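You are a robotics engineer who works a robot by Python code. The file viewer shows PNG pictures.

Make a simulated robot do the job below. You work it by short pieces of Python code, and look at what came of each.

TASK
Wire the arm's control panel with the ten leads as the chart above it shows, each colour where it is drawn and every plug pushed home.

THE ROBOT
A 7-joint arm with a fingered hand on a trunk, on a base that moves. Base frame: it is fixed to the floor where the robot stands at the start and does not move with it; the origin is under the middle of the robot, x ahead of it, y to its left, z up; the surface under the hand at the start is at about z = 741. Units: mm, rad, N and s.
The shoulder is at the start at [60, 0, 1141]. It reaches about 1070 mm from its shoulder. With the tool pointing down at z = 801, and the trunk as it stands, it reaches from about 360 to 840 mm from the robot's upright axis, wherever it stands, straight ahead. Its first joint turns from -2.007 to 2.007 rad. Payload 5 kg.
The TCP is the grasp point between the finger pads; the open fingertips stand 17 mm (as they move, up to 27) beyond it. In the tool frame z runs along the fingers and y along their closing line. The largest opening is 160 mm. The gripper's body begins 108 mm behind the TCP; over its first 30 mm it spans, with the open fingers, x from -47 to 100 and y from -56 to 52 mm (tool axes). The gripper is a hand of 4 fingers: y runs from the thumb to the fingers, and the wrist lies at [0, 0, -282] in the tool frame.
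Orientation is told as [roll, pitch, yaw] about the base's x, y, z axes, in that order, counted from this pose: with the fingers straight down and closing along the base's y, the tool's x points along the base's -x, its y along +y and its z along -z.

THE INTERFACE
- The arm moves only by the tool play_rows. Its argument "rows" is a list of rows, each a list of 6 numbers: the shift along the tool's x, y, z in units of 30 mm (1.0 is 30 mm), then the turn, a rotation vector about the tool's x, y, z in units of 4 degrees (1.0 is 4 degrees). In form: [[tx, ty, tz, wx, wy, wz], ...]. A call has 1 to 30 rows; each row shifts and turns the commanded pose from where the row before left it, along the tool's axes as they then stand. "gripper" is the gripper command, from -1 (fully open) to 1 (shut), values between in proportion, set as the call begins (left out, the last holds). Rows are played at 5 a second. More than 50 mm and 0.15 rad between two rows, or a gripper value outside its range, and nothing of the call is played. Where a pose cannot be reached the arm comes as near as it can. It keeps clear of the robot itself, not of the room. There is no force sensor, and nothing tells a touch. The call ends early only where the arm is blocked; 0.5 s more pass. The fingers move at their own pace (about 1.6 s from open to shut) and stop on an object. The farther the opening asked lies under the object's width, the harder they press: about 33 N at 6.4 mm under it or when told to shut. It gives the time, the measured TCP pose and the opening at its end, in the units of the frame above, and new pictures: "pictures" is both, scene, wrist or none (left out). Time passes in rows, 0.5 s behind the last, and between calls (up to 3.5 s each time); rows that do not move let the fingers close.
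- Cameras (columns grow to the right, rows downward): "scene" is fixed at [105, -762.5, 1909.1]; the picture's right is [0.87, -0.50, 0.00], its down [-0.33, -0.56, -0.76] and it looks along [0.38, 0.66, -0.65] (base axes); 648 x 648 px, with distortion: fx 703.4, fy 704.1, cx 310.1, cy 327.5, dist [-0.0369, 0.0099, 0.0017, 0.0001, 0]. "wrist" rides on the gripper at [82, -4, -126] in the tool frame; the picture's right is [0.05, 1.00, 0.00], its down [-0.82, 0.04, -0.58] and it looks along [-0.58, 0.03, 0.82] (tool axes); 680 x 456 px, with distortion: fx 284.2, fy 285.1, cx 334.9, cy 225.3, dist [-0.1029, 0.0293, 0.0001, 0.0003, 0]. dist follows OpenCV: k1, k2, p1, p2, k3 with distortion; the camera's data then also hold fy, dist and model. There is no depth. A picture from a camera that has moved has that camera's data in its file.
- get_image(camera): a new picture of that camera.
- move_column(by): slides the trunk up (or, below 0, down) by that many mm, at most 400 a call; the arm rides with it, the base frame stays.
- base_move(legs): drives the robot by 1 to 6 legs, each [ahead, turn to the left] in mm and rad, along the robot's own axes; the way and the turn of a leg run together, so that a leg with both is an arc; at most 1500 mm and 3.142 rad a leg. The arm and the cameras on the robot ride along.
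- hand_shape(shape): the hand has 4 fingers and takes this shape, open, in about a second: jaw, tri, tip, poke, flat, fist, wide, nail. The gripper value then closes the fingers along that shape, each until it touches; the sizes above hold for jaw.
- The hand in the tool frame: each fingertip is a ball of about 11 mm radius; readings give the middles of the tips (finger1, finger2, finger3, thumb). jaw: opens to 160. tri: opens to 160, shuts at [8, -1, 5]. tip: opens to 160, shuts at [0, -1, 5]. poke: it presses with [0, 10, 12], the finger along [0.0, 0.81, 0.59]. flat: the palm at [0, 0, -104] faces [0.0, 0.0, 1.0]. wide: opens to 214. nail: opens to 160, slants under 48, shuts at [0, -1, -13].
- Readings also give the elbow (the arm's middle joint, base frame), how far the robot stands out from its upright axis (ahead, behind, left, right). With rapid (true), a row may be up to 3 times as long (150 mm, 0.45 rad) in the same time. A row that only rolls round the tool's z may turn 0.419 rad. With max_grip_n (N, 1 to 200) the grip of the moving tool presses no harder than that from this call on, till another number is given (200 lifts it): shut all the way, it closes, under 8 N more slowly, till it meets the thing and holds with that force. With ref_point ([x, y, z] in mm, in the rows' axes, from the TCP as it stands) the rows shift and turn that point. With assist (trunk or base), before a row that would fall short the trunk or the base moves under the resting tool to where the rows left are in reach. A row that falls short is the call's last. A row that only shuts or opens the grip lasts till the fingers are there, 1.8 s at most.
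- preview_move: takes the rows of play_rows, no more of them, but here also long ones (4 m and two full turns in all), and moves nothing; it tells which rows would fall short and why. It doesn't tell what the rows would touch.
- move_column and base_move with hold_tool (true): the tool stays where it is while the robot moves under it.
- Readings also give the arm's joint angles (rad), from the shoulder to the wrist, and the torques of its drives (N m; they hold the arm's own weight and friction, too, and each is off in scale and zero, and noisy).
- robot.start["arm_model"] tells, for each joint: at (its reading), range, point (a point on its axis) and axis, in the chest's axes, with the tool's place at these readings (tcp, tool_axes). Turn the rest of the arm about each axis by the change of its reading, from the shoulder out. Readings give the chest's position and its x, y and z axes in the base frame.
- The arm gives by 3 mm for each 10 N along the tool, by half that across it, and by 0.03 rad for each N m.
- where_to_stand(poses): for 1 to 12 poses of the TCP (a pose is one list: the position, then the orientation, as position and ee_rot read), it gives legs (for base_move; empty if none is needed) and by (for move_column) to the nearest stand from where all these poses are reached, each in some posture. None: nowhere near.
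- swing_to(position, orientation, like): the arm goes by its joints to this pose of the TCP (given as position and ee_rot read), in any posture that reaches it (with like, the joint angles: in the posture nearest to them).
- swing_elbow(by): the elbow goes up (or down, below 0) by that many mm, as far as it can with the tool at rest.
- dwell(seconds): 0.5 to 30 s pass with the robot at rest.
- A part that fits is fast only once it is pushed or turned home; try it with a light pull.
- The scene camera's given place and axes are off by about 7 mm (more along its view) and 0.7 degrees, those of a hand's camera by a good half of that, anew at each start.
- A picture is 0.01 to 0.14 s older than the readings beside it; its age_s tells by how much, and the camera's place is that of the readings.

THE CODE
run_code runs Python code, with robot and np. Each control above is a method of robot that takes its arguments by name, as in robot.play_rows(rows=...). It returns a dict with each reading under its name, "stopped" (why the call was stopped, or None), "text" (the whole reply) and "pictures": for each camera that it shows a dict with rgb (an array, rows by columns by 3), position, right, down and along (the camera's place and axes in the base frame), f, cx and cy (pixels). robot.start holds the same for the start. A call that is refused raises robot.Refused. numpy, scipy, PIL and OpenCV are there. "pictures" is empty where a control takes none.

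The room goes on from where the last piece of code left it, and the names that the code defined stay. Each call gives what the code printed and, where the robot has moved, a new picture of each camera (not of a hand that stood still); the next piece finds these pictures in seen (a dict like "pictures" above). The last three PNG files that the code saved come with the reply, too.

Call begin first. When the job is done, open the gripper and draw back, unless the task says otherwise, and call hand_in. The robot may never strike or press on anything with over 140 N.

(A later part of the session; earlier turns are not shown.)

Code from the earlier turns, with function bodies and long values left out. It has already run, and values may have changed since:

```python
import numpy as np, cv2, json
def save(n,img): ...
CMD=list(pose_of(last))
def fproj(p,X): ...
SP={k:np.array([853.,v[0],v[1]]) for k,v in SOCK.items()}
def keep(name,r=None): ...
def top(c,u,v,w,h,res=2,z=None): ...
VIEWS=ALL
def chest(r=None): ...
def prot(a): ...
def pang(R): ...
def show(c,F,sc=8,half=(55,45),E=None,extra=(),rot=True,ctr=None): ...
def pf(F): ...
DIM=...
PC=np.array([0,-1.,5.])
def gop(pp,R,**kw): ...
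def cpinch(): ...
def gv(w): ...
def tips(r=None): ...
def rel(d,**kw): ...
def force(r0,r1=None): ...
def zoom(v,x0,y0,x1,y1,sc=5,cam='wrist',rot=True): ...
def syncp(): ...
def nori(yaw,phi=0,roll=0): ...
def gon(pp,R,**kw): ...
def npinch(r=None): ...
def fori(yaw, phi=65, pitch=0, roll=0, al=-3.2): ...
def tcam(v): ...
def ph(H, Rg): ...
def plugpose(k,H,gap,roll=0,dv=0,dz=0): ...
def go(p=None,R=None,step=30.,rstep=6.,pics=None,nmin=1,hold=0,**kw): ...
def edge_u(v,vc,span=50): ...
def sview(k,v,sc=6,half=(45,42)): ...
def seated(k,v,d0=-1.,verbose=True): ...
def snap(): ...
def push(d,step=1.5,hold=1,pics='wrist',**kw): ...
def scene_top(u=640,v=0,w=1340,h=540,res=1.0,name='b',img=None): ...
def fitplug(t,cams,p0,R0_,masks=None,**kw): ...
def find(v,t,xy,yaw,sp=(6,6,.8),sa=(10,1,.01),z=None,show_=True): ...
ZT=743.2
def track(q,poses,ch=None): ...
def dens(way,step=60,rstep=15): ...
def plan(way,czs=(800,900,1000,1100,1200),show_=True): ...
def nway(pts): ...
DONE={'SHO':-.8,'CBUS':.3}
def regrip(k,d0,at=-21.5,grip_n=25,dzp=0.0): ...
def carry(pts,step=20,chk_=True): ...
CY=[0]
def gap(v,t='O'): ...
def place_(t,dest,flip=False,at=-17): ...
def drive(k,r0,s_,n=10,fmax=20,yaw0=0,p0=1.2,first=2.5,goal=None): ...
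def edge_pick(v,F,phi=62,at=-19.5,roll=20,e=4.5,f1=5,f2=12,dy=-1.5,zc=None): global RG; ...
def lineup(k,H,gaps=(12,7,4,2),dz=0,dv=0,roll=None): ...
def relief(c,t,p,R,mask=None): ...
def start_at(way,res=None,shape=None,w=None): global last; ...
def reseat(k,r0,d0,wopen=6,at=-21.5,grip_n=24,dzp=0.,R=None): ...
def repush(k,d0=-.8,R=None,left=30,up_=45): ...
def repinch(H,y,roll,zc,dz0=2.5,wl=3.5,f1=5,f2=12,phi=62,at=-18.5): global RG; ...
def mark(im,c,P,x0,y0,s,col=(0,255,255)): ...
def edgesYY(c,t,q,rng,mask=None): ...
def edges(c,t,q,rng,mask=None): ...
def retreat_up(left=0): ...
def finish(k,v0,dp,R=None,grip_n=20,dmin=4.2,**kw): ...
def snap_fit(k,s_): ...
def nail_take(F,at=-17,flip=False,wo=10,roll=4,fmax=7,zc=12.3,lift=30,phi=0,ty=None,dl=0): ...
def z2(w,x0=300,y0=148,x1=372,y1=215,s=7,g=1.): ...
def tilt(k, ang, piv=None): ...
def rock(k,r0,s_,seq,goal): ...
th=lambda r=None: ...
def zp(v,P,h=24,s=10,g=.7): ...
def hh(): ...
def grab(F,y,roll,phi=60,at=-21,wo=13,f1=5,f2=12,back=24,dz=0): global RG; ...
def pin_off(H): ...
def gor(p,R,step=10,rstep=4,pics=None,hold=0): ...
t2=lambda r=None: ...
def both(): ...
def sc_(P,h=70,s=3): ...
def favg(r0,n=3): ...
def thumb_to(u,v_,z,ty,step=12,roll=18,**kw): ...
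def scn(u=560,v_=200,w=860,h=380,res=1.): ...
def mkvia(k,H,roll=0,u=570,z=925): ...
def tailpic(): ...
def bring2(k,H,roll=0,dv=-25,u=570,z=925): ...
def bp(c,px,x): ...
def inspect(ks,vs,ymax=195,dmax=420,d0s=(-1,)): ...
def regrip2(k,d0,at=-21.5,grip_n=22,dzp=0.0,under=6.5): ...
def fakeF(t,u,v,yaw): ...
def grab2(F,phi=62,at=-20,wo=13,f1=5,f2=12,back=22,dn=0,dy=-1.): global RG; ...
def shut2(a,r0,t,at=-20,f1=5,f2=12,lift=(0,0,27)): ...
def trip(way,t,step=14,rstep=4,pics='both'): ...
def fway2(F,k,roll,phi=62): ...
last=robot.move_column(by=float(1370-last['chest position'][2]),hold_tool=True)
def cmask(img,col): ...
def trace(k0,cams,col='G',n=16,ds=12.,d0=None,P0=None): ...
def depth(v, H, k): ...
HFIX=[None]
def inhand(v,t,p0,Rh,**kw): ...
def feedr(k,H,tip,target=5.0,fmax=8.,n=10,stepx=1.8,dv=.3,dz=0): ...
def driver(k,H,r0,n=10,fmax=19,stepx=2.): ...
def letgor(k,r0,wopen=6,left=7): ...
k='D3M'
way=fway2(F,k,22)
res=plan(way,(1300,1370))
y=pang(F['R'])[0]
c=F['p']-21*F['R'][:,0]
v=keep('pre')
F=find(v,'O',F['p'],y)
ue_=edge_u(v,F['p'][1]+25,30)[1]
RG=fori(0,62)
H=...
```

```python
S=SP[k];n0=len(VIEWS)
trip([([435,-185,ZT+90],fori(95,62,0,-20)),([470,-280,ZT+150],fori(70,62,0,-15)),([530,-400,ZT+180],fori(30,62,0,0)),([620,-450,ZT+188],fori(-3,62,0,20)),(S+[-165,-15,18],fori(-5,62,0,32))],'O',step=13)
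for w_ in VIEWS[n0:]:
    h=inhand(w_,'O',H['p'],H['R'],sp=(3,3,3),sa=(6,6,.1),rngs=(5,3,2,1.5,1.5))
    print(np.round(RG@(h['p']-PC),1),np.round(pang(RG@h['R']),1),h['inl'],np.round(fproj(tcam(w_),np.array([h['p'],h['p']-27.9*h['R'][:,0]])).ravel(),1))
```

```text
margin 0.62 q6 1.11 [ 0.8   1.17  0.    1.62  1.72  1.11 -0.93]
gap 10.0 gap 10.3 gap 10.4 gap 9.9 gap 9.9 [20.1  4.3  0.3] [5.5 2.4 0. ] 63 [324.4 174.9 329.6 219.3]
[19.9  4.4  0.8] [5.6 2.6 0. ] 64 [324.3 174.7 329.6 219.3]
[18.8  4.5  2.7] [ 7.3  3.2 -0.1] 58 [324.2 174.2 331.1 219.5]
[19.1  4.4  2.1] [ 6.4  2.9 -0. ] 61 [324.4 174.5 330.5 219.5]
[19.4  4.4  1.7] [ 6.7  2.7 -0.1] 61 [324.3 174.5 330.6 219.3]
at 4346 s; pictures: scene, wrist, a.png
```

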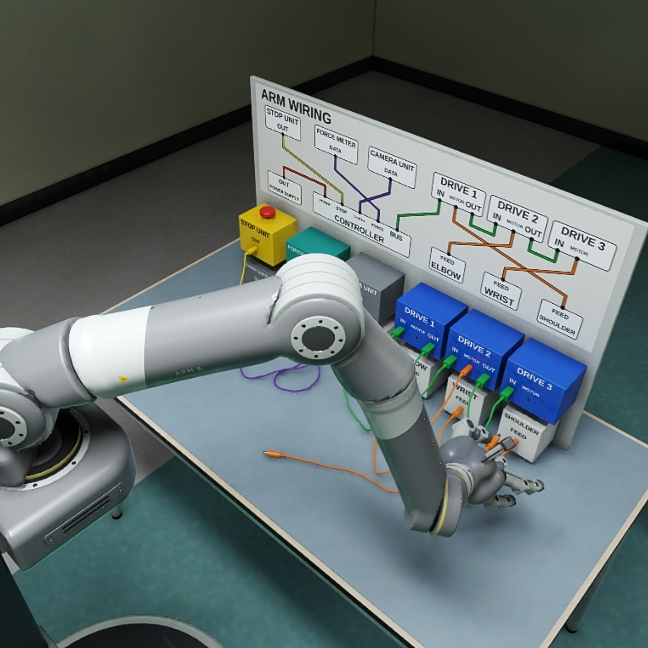

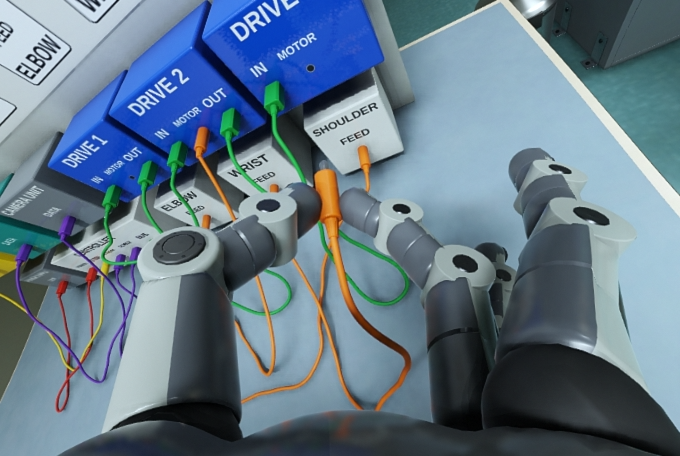

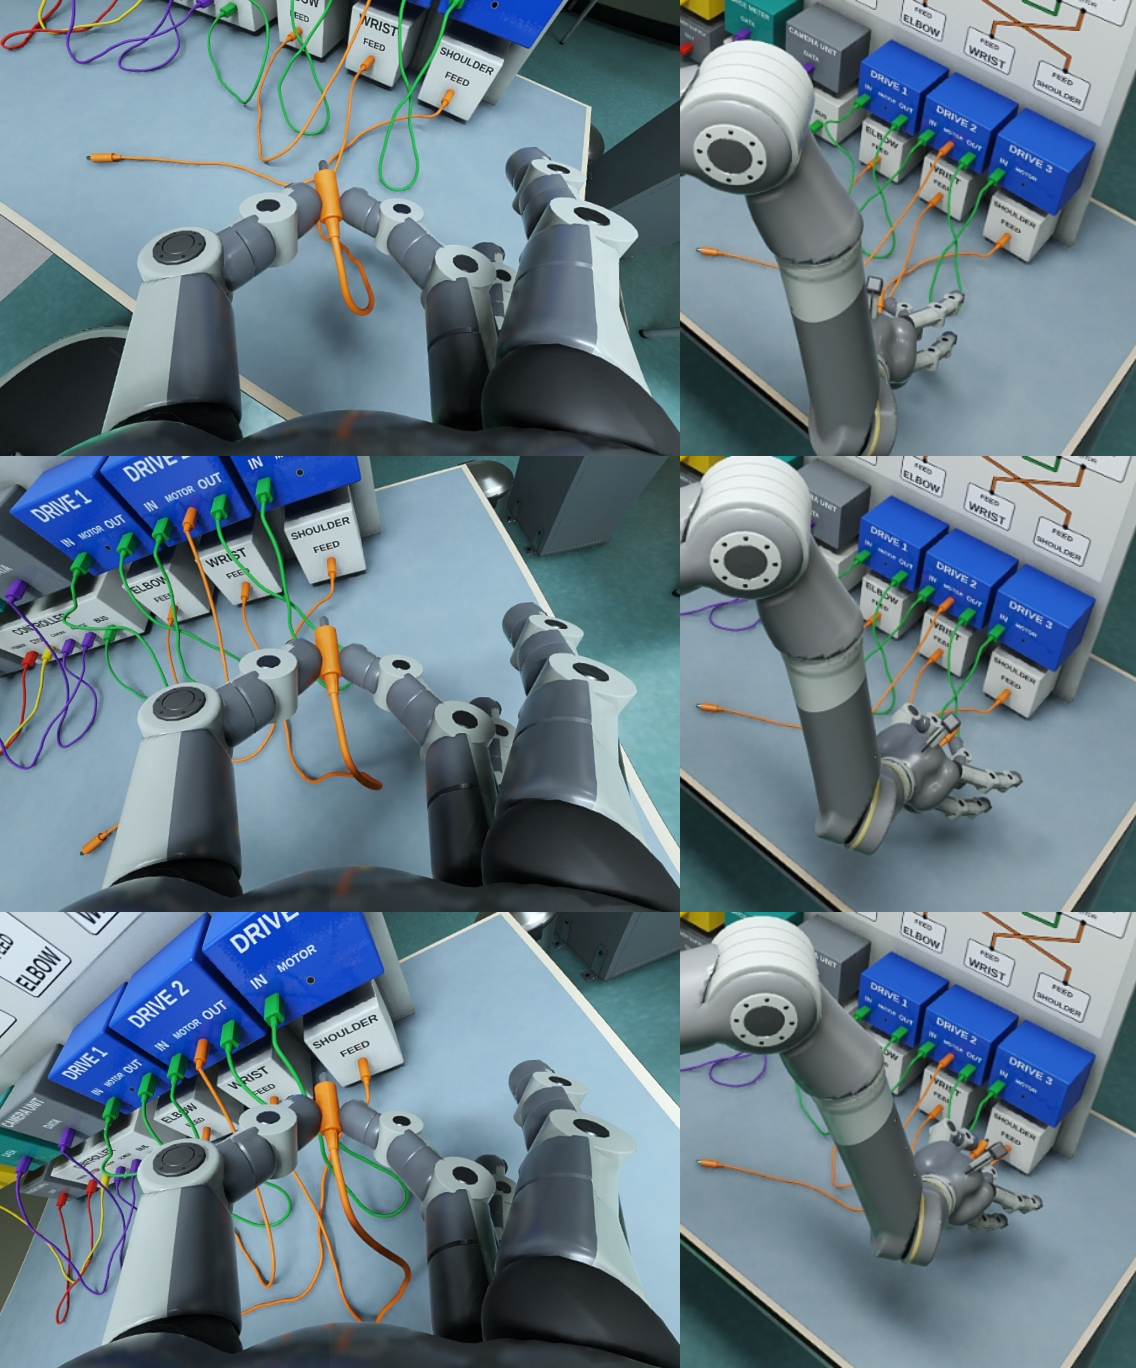

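```python
HFIX[0]=dict(p=RG.T@np.array([20.25,4.3,.1])+PC,R=RG.T@prot([5.9,2.8,0]))
H=inhand(VIEWS[-1],'O',HFIX[0]['p'],HFIX[0]['R'],sp=(1.5,1.5,1.5),sa=(4,2,.1),rngs=(3,2,1.5,1.5));ph(H,RG)
p1,R1=plugpose(k,H,25,32)
go(p1+[-40,-6,6],R1,step=12,rstep=3);go(p1,R1,step=7,hold=1);r00=last
v0,H1,tip,Rw=lineup(k,H,dz=.3)
print('gap %.1f'%gap(v0,'O'),force(r00),tips()-SP[k],last['joint angles'])
```

```text
in hand: front [20.48  4.31  0.27] ang [6.81 2.8  0.  ] n 61 61 mad 0.12 sd [0.45 0.09 0.56 0.28 1.69 0.1 ]
tip [-24.09   0.92  -0.94] ang [-0.24 -0.15 31.87] | hand [20.43  4.21  0.24] [6.29 2.8  0.  ] inl 61 4 marks 10
tip [-4.03  0.29  0.33] ang [ 0.23 -0.09 31.83] | hand [20.49  4.19  0.28] [6.28 2.8  0.  ] inl 60 4 marks 8
tip [-1.35 -0.24 -0.04] ang [-0.7  -0.7  31.79] | hand [20.6   4.14  0.37] [5.16 2.8  0.  ] inl 60 4 marks 7
gap 9.9 [-0.93  0.26  0.12] [[ -33.37 -102.05  -27.38]
 [ -33.3   -12.43   -7.97]
 [ -63.83  -71.57  -68.85]
 [ -30.56   12.23    8.8 ]] [0.59, 1.319, -0.059, 1.19, 1.667, 0.848, -0.442]
at 4354 s; pictures: scene, wrist, a.png
```

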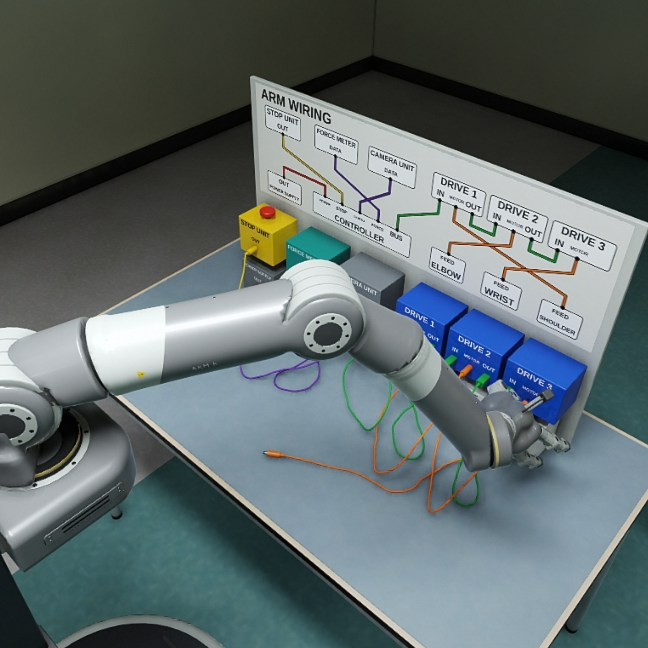

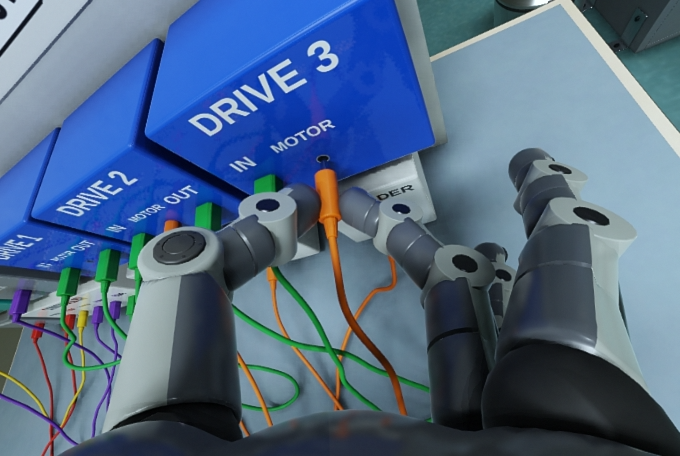

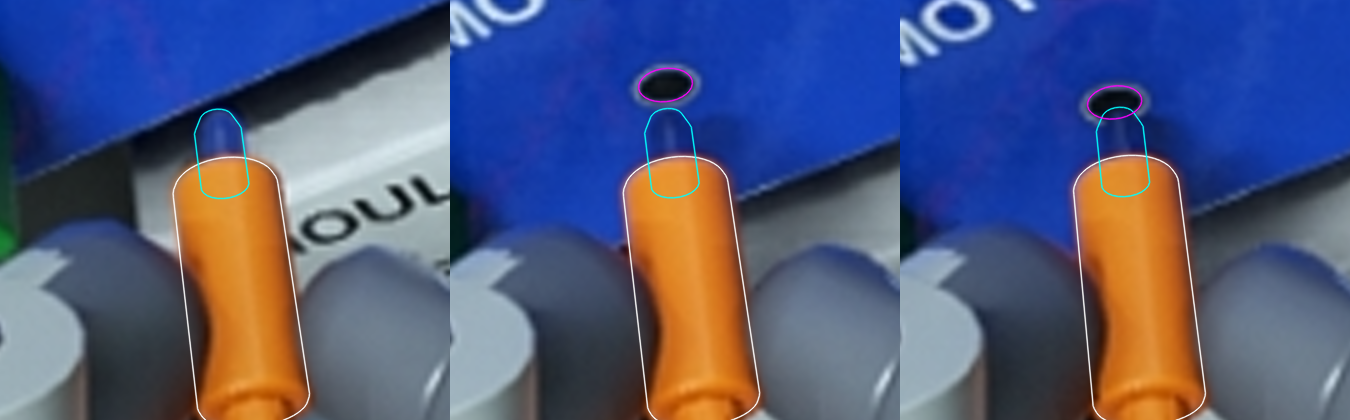

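```python
dp,f0=feedr(k,H1,tip,dv=0,dz=.3)
```

```text
F(3), depth, tip(3), yaw, pitch, open, inl, marks
[[-1.8  0.6  1.1 -0.2 -0.7  0.3  0.7 -0.9 -0.8  7.5 59.   6. ]
 [-0.7 -0.1  0.4  0.9  0.8  0.2  0.1 -1.5 -1.2  6.9 53.   6. ]
 [-0.8 -0.1 -0.2  1.9  1.9  0.3 -0.1 -2.6 -1.9  6.6 53.   6. ]
 [-2.8 -0.2  0.   3.2  3.1  0.2  0.2 -3.3 -2.3  7.3 49.   6. ]
 [-3.2  0.4 -0.3  3.8  4.3  0.6 -0.6 -2.1 -1.6  7.3 43.   6. ]
 [-7.2  1.4  2.2  4.8  5.1  0.5 -0.4 -1.2 -1.   7.6 48.   6. ]
 [-6.9  0.7  1.3  5.   5.8  0.8 -1.1 -0.3 -0.5  7.7 46.   6. ]
 [-8.5  1.   0.9  6.   7.1  1.1 -1.5  1.2  0.5  7.6 46.   6. ]]
at 4360 s; pictures: scene, wrist, b.png
```

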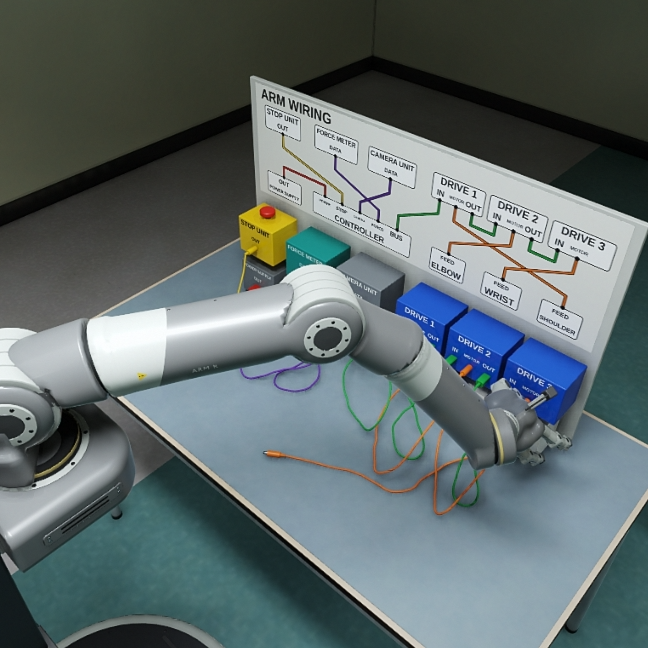

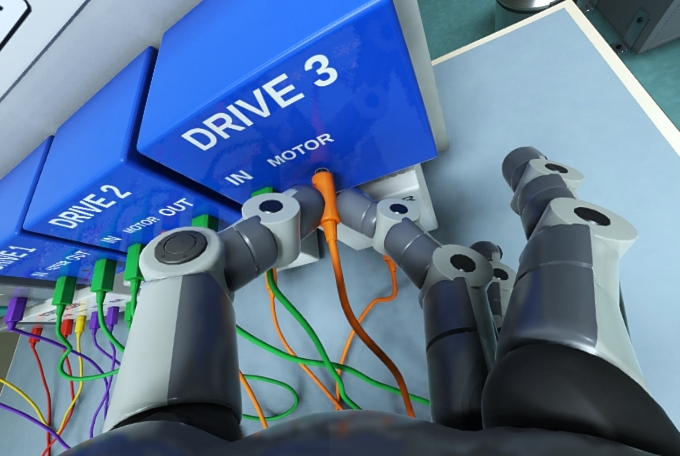

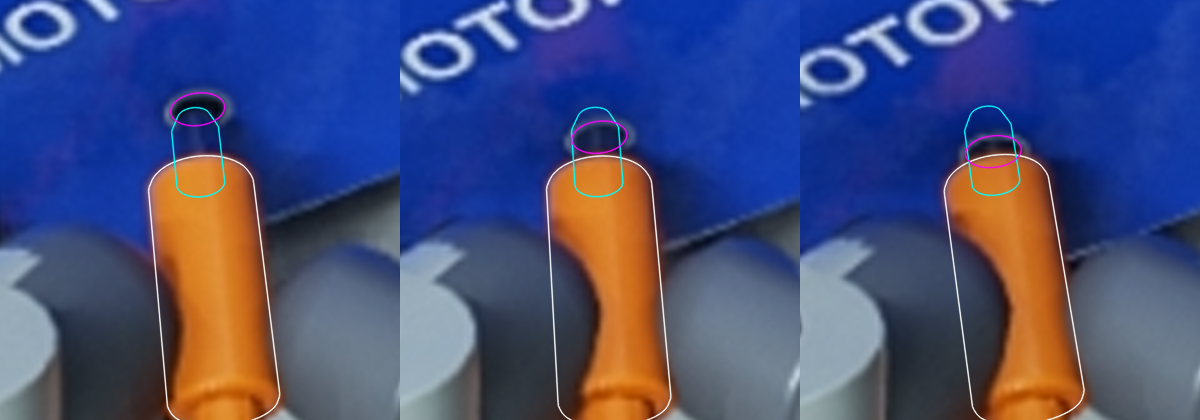

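```python
r0=v0['r'];HFIX[0]=None
push([-4,0,1.2],step=3,pics=None);print(force(r0))
push(0,hold=4,pics='wrist',gripper=gv(12+5),max_grip_n=200);va=VIEWS[-1];F=seated(k,va,d0=-4)
R=fori(-1,62,0,44)
print(track(np.array(last['joint angles']),dens([(CMD[0],CMD[1]),(cpinch()-R@PC,R)]),chest())[:2])
gop(cpinch()+[-2.5,0,0],R,step=3,rstep=2,hold=1);vb=snap();F=seated(k,vb,d0=-4)
print(tips()-SP[k],force(r0))
save('a',np.hstack([zoom(w,220,120,420,280,3.4,rot=False) for w in (va,vb)]))
```

```text
[-4.91  0.32  1.21]
D3M seat [-3.83  0.18  0.03] ang [0.43 1.29 0.1 ] inl 97 marks 6 | pinch [-22.66  -2.28  -1.03]
(np.float64(0.9541353445264876), np.float64(0.7983013279445864))
D3M seat [-3.89 -0.12 -0.13] ang [ 0.88  3.8  -0.05] inl 110 marks 6 | pinch [-25.06  -2.76  -0.05]
[[ -34.87 -118.93  -58.8 ]
 [ -24.46  -17.56  -15.48]
 [ -63.16  -81.42  -97.55]
 [ -25.05   12.36   13.6 ]] [-1.22  0.07  0.17]
at 4365 s; pictures: scene, wrist, a.png
```

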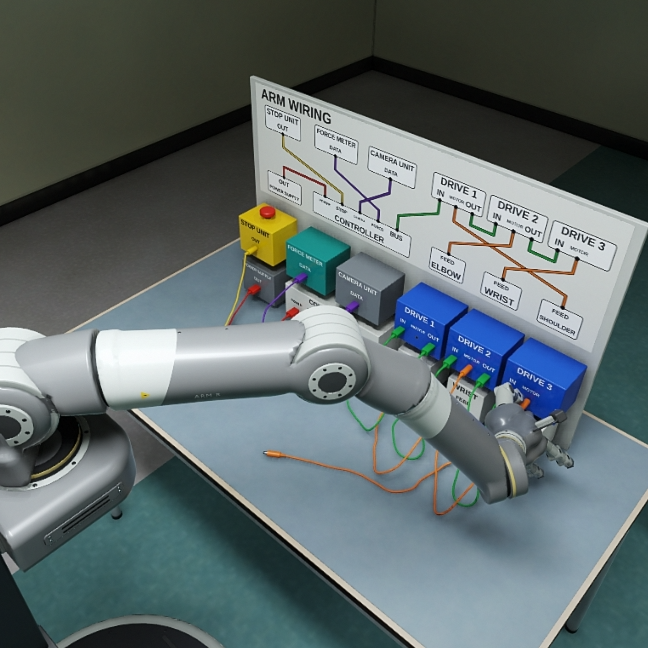

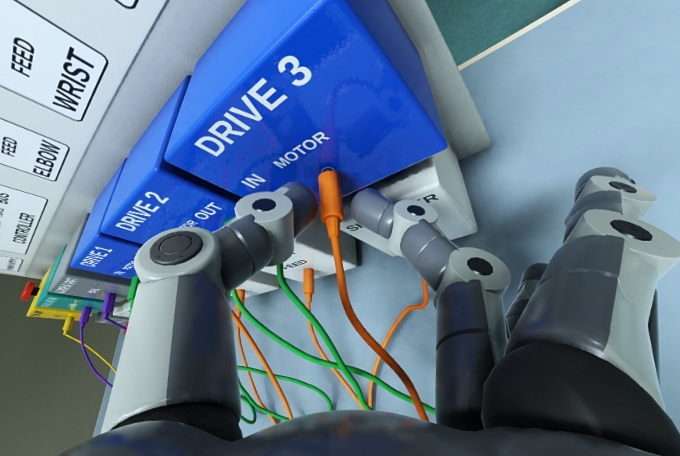

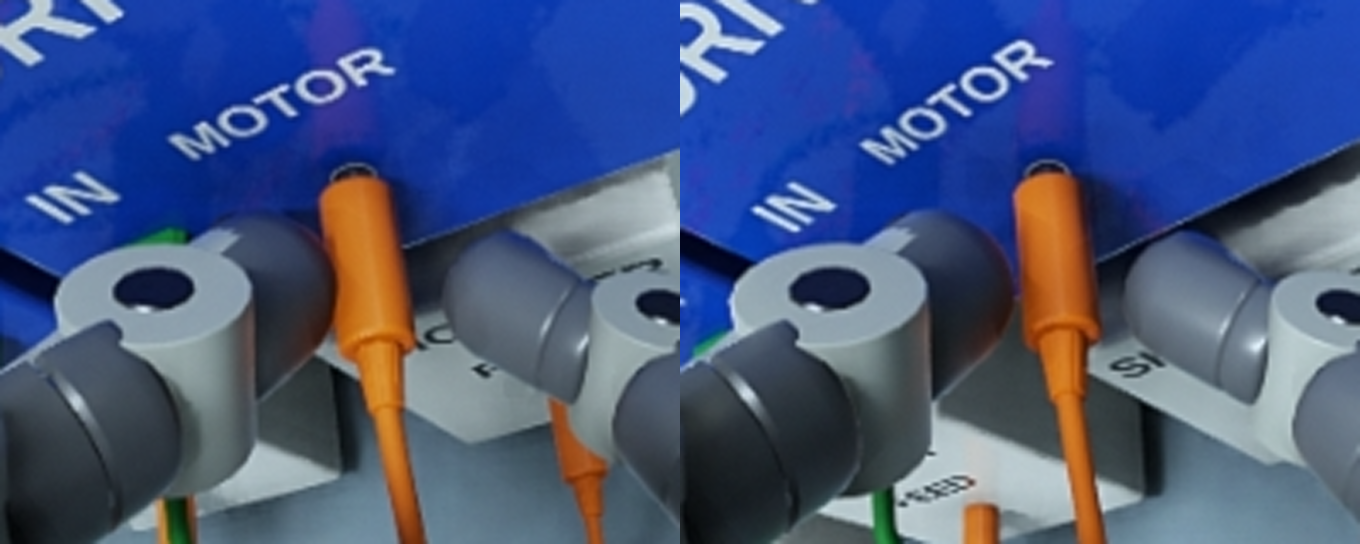

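```python
r1,F=regrip(k,-3.9,at=-21.5,grip_n=22);c0=CMD[0].copy()
v,f,s_=drive(k,r1,(F['p']-SP[k])[0],first=5,n=12,p0=.8)
print('gap %.1f'%gap(v,'O'));save('c',sview(k,v,6))
```

```text
D3M seat [-3.9  -0.17 -0.14] ang [ 0.82  3.75 -0.02] inl 110 marks 6 | pinch [-25.09  -2.71  -0.05]
F(3) seat yaw pitch pinch inl
[[ -5.5   0.8  -0.2  -3.9   3.4   2.4 -24.3  43. ]
 [ -4.8   0.   -0.9  -1.6   2.2   2.2 -21.6  39. ]
 [ -7.8  -0.3  -0.2  -0.2   1.5   1.3 -20.1  41. ]
 [-11.4  -1.3  -0.2  -0.    0.2   1.6 -19.4  41. ]
 [-18.6   0.6   1.2   0.1  -0.    1.2 -18.9  44. ]
 [-23.5   2.    2.7   0.1   0.1   1.1 -18.1  45. ]]
gap 9.5
at 4373 s; pictures: scene, wrist, c.png
```

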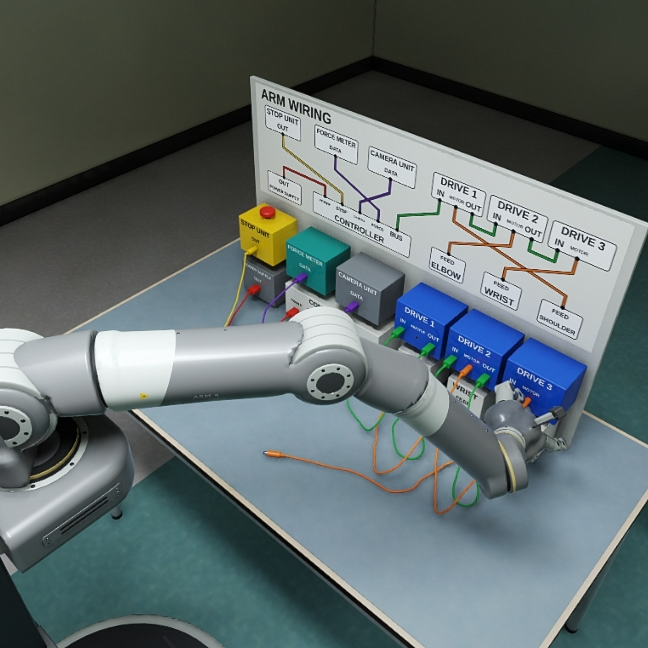

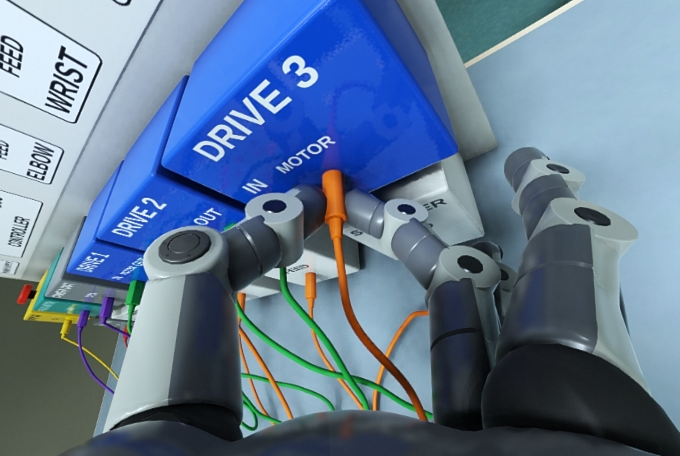

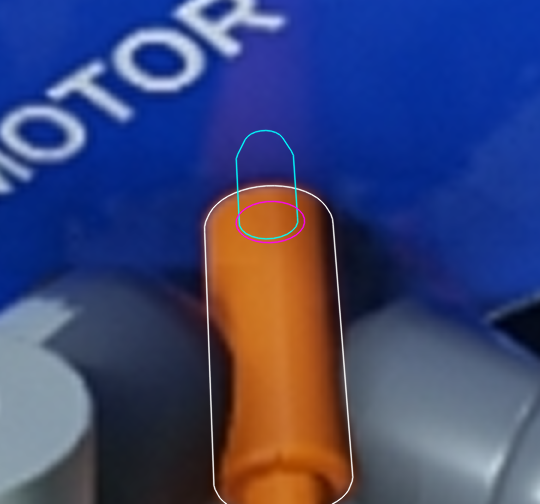

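```python
ws=letgor(k,r1,wopen=6,left=-5)
F=seated(k,ws[-1],d0=0)
```

```text
eased [-4.3  -1.5  -1.47]
[1.33 0.35 0.84] [ 1.89 -0.14  0.57]
D3M seat [0.33 0.32 0.19] ang [-0.64  0.3  -0.06] inl 105 marks 10 | pinch [-49.67  -0.75  -0.29]
at 4380 s; pictures: scene, wrist, a.png
```

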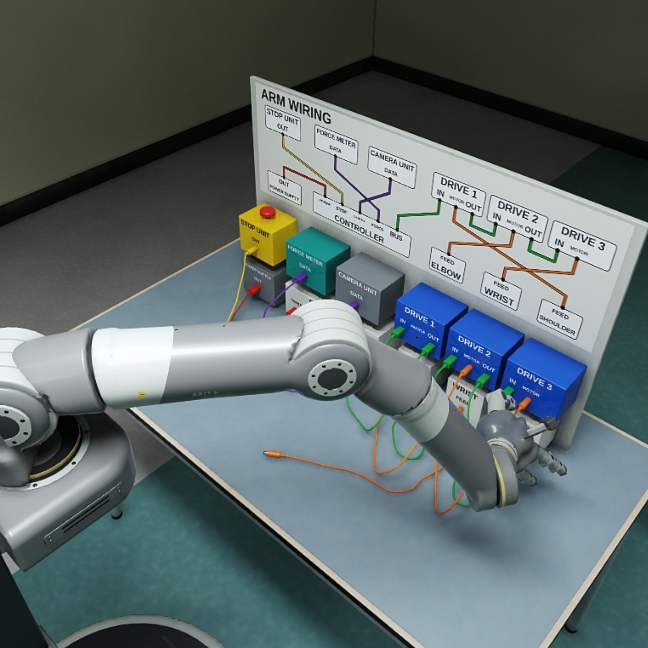

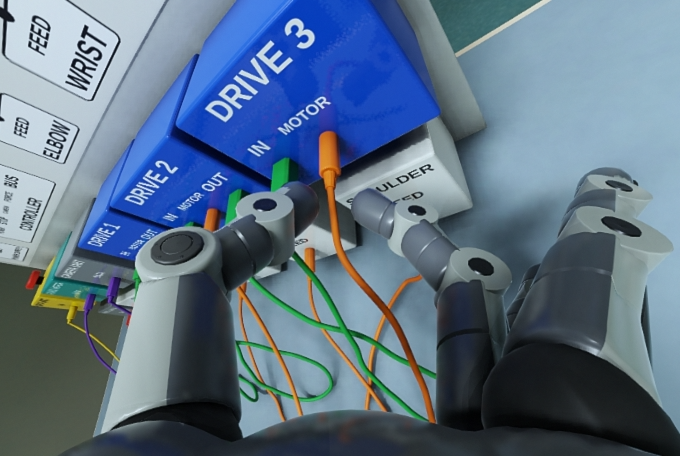

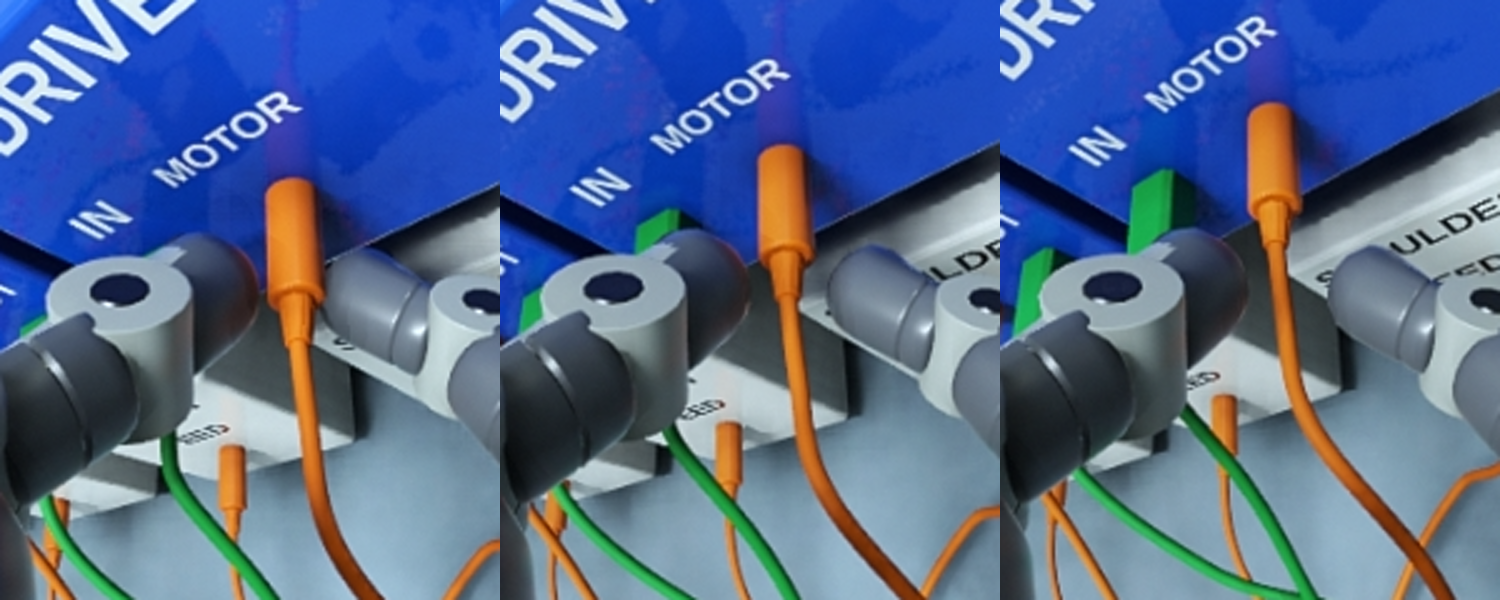

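```python
DONE['D3M']=.3
rel([-25,-14,12],step=8);rel([-30,-12,25],step=12,pics='wrist',hold=1);va=keep('i')
gop(S+[-150,-20,65],fori(0,52,0,20),step=14,hold=1);vb=snap()
gop(S+[-130,30,60],fori(0,48),step=14,hold=1);vc=snap()
out,ims=inspect(['D2IN','D2M','D2OUT','D3IN','D3M','WRI','SHO'],[va,vb,vc])
save('a',vc['wrist']['rgb'])
gop([600,-100,1010],fori(0,30),step=20,hold=1,gripper=gv(90));ve=snap()
scene_top(640,-230,700,540,1.7)
```

```text
D2IN seat [-0.2  -0.1   0.42] ang [ 0.14 -0.8   1.63] views 2 inl 170 / 179 sd 0.18
D2M seat [-0.28  0.22  0.42] ang [ 1.   -1.56  0.3 ] views 2 inl 151 / 153 sd 0.18
D2OUT seat [ 0.26  0.47 -0.17] ang [ 0.92 -0.38  1.96] views 2 inl 159 / 180 sd 0.17
D3IN seat [-0.13  0.08  0.45] ang [ 0.22 -0.12  2.3 ] views 3 inl 236 / 273 sd 0.11
D3M seat [-0.55 -0.13  0.72] ang [-0.28 -0.2   0.18] views 3 inl 239 / 242 sd 0.12
WRI seat [-0.59  0.23  0.01] ang [ 0.51 -1.15 -0.08] views 1 inl 58 / 58 sd 0.40
SHO seat [-0.79  0.09 -0.02] ang [-1.23 -0.91 -0.08] views 2 inl 112 / 112 sd 0.22
at 4390 s; pictures: scene, wrist, a.png, b.png
```

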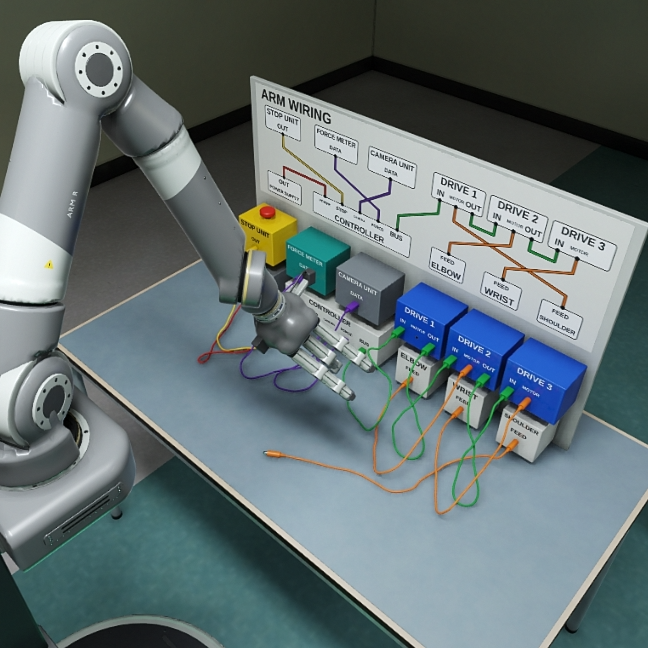

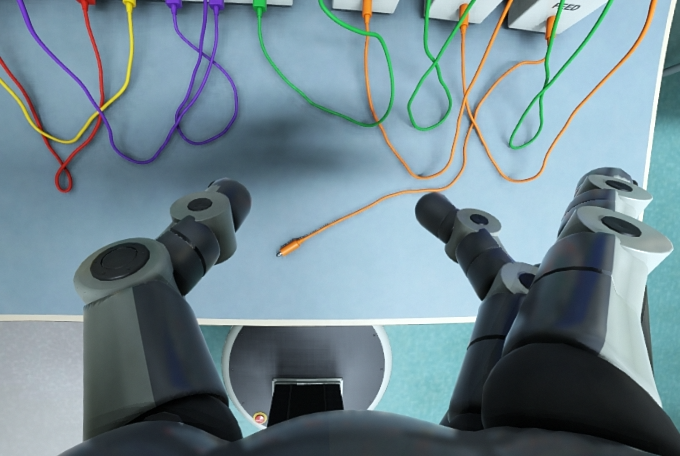

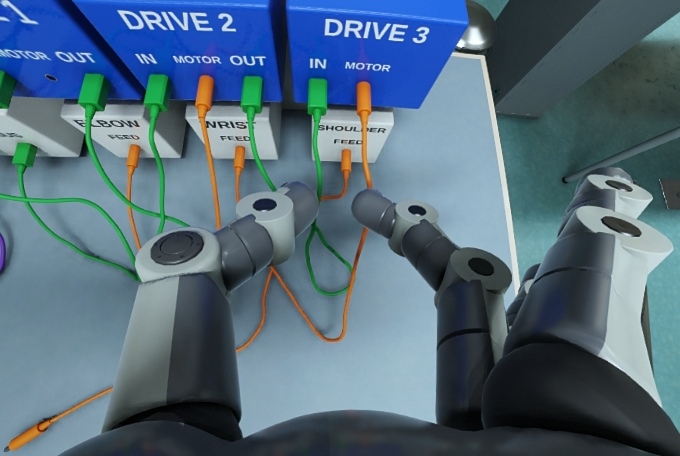

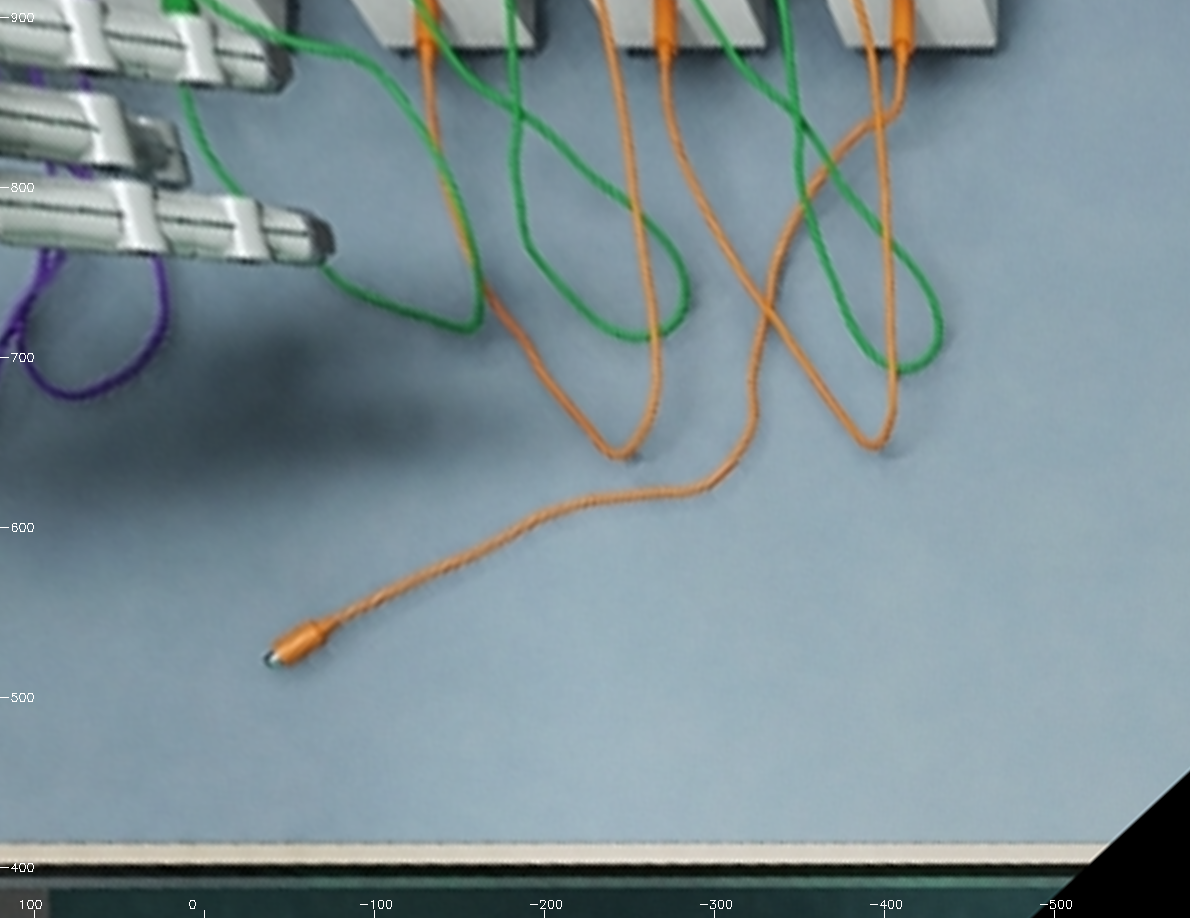

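```python
pts=[(533,-58,170,120),(533,-58,12,120),(490,-130,50,120),(430,-200,40,105),(416,-165,32,95)]
way=nway(pts);res=plan(way,(900,1000,1100))
start_at(way,res,'nail',DIM['O'][1]+12)
gon([533,-58,ZT+50],nori(120),pics='both',hold=2,gripper=gv(DIM['O'][1]+12));v=keep('pre')
F=find(v,'O',(524,-44),120)
save('c',show(v['cam'],F,6,(60,60),E=F['E'][0]))
assert F['inl']>80
nail_take(F,at=-15,wo=10,roll=4,fmax=7,zc=10.8,lift=25)
CY[0]=pang(F['R'])[0]
carry([None,(490,-130,45,120),(430,-205,38,105),(420,-180,32,95)],step=11)
F=place_('O',(418,-168,94),at=-15)
print(edge_u(VIEWS[-1],-200,30))
```

```text
plan cz 900 margin 0.22 q6min 0.94 [-0.06  0.09 -0.    1.84 -0.41  1.44  2.26] [ 0.23 -0.01  0.    2.34 -0.25  0.94  2.56]
plan cz 1000 margin 0.15 q6min 0.58 [-0.06  0.18 -0.    1.99 -0.31  1.13  2.36] [ 0.23  0.22  0.    2.42 -0.15  0.58  2.66]
swing [-0.068, 0.091, -0.002, 1.848, -0.414, 1.426, 2.274] chest 905.5
O p [522.25 -45.38 749.83] ang [122.69  -0.05   0.  ] dim [27.9 12.  12.   0.7] n 113 113 mad 0.03 sd [0.17 0.26 0.47 0.17 0.9  0.01]
down 11.8 [1.43 1.62 1.75] tips [23.05 12.46 22.25 10.77]
shut 6.1
up 3.3
margin 0.24 q6 0.92
carried [0.091, 0.017, -0.171, 2.33, -0.246, 0.925, 2.541] 3.2
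O p [ 408.14 -157.77  748.38] ang [133.28   0.2   -0.  ] dim [27.9 12.  12.   0.7] n 108 106 mad 0.18 sd [0.16 0.29 0.52 0.26 0.94 0.01]
e0 16.2
(np.float64(417.25), np.float64(406.9166666666667))
at 4427 s; pictures: scene, wrist, c.png, a.png, b.png
```

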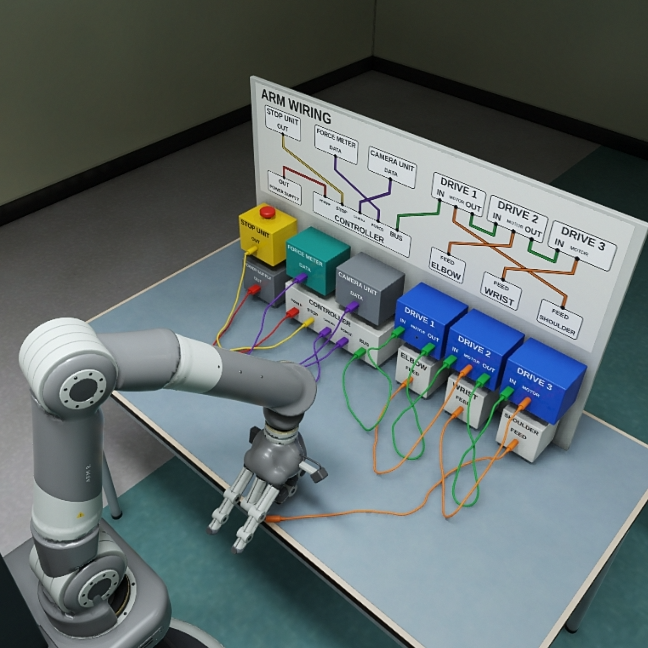

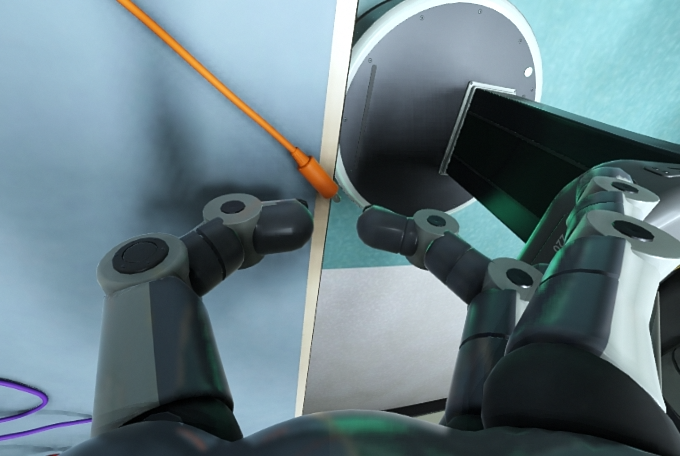

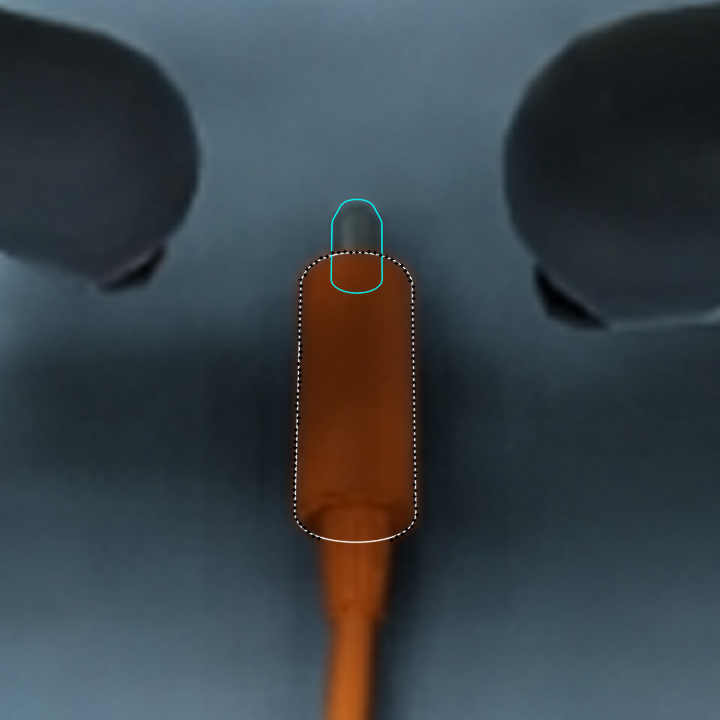

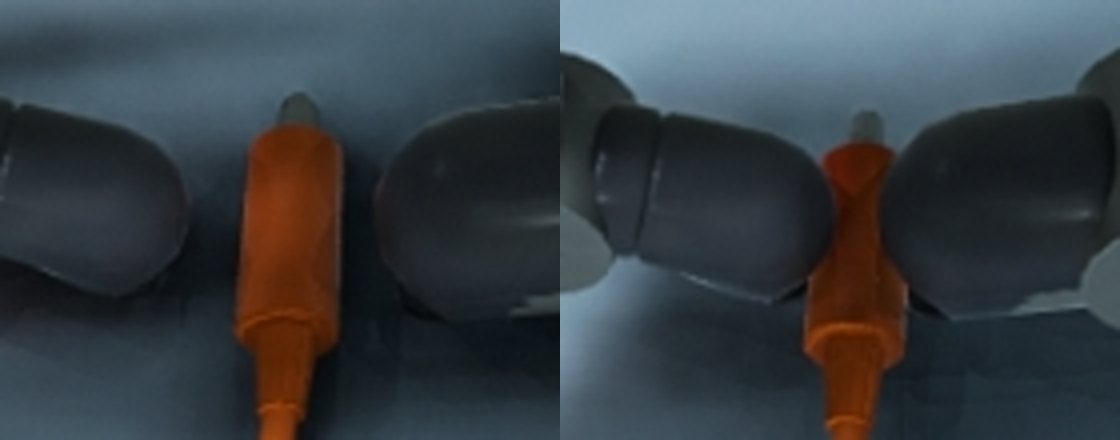

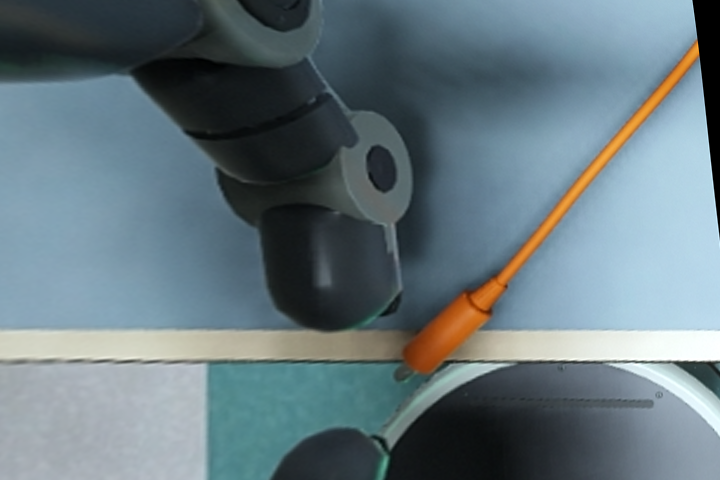

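```python
c=F['p']-15*F['R'][:,0]
gon([c[0],c[1],ZT+45],nori(133),pics='wrist',hold=2,gripper=gv(24));v=keep('pre');F=find(v,'O',F['p'],133);ue_=edge_u(v,-200,30)[1];print(ue_)
nail_take(F,at=-15,wo=10,roll=2,fmax=7,zc=10.8,lift=6)
CY[0]=133
d=np.array([ue_-5.5,c[1]+16,ZT+12.5])-npinch();push([d[0],d[1],0],step=4,hold=1,pics=None)
d=np.array([ue_-5.5,c[1]+16,ZT+12.])-npinch();push(d,step=3,hold=1,pics=None)
push(0,hold=5,pics=None,gripper=gv(22),max_grip_n=200);push([0,0,40],step=6,hold=1,pics='both');syncp();v=VIEWS[-1]
save('b',top(v['cam'],430,-160,200,160,4))
```

```text
O p [ 408.31 -160.27  749.59] ang [133.28   0.08  -0.  ] dim [27.9 12.  12.   0.7] n 104 103 mad 0.09 sd [0.21 0.21 0.45 0.18 0.91 0.01]
407.25
down 12.6 [0.2  0.05 1.03] tips [19.54 11.5  19.11 11.42]
shut 4.2
up 4.2
at 4443 s; pictures: scene, wrist, a.png, b.png
```

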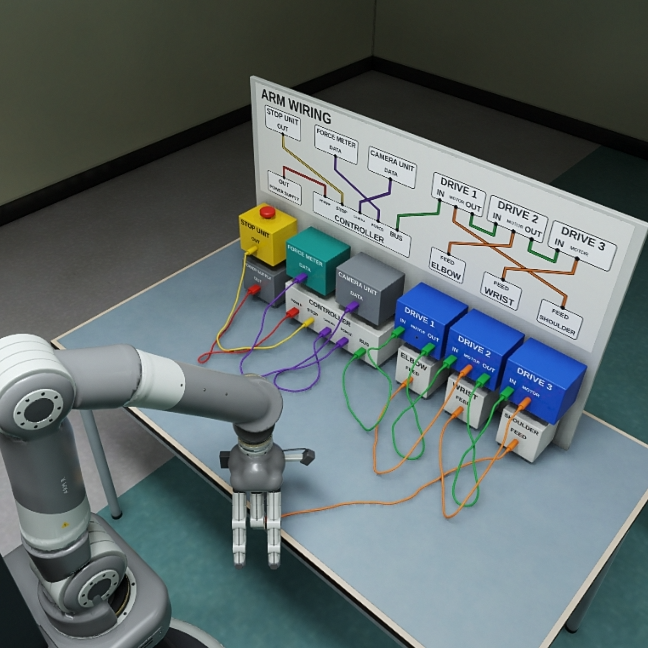

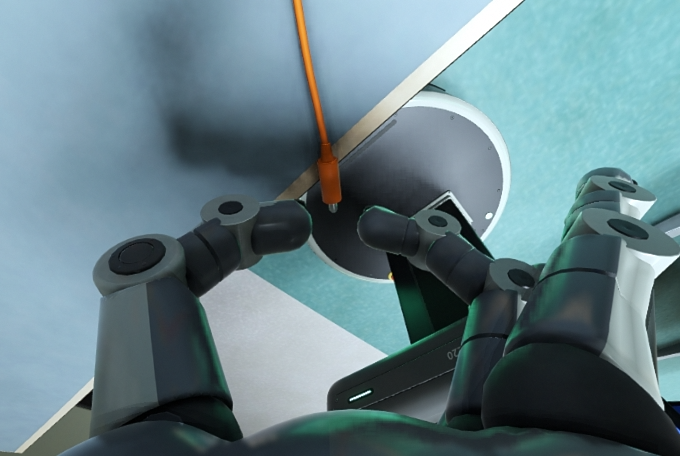

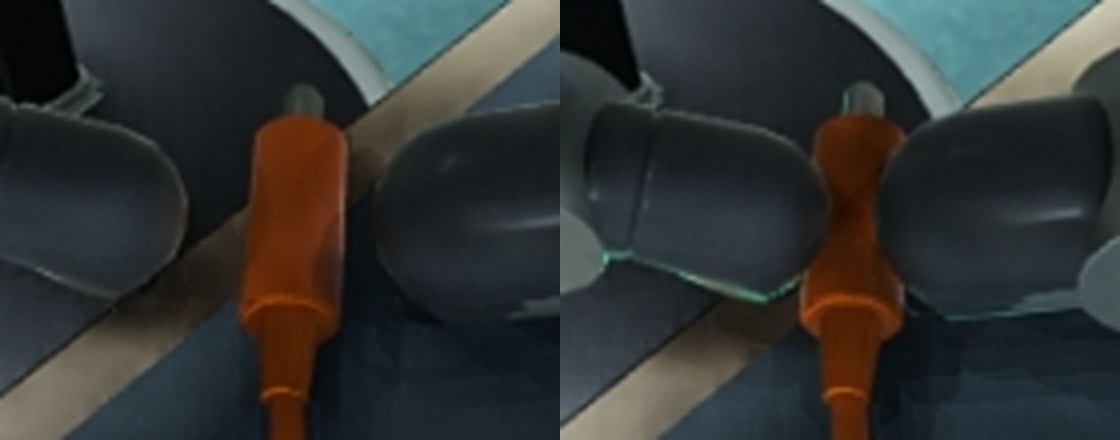

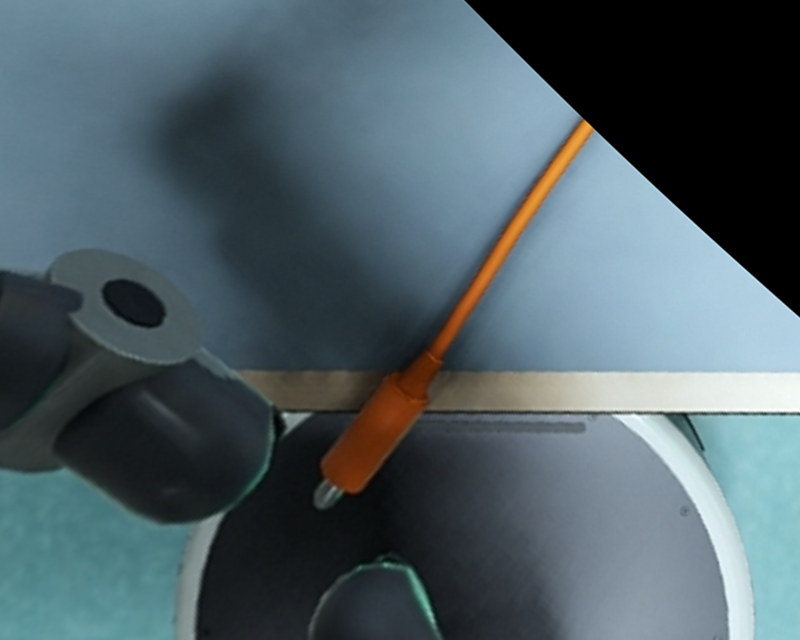

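```python
k='D1M';vN=v
F_=dict(t='O',p=np.array([388.5,-146,ZT+3]),R=prot([139,0,0]))
way=fway2(F_,k,-70);res=plan(way,(1300,1370))
start_at(way,res,'tip',30)
vs=[]
gop([404,-160,ZT+50],fori(128,60,roll=-8),step=10,rstep=4,pics='wrist',hold=2);vs.append(keep('x'))
gop([402,-157,ZT+34],fori(140,54,roll=-24),step=10,rstep=4,pics='both',hold=2);vs.append(keep('x'))
Fs=[fitplug('O',[w['cam'] for w in vs],np.array([389,-146,ZT+z]),prot([y,p,0]),sp=(5,5,3),sa=(8,8,.1),rngs=(10,7,5,3,2)) for y in (135,143) for p,z in ((-5,4),(-15,0))]
F=max(Fs,key=lambda F:F['inl']-100*F['mad']);pf(F);print([(f['inl'],np.round(pang(f['R']))) for f in Fs]);print(edge_u(vs[0],-120,30))
save('a',np.hstack([show(w['cam'],F,6,(45,45),E=F['E'][i],rot=False) for i,w in enumerate(vs)]));print(last['joint angles'])
```

```text
plan cz 1370 margin 0.36 q6min 1.34 [ 0.53  1.45 -0.    1.35 -2.23 -1.75  1.83] [-0.12  1.62  0.    1.25  1.05 -1.47  0.57]
plan cz 1300 margin 0.22 q6min 1.34 [ 0.53  1.28 -0.    1.5  -2.22 -1.78  1.85] [-0.12  1.43  0.    1.45  1.06 -1.48  0.59]
swing [0.482, 1.44, -0.068, 1.36, -2.152, -1.775, 1.798] chest 1365.8
O p [ 392.58 -144.84  746.7 ] ang [141.42  -2.36  -0.14] dim [27.9 12.  12.   0.7] n 214 194 mad 0.23 sd [0.11 0.25 0.51 0.61 1.52 0.1 ]
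[(194, array([141.,  -3.,   1.])), (193, array([141.,  -4.,   2.])), (194, array([141.,  -2.,  -0.])), (191, array([141.,  -3.,  -1.]))]
(np.float64(417.9166666666667), np.float64(406.75))
[0.487, 1.667, -0.093, 1.185, -2.135, -1.585, 1.588]
at 4467 s; pictures: scene, wrist, a.png
```

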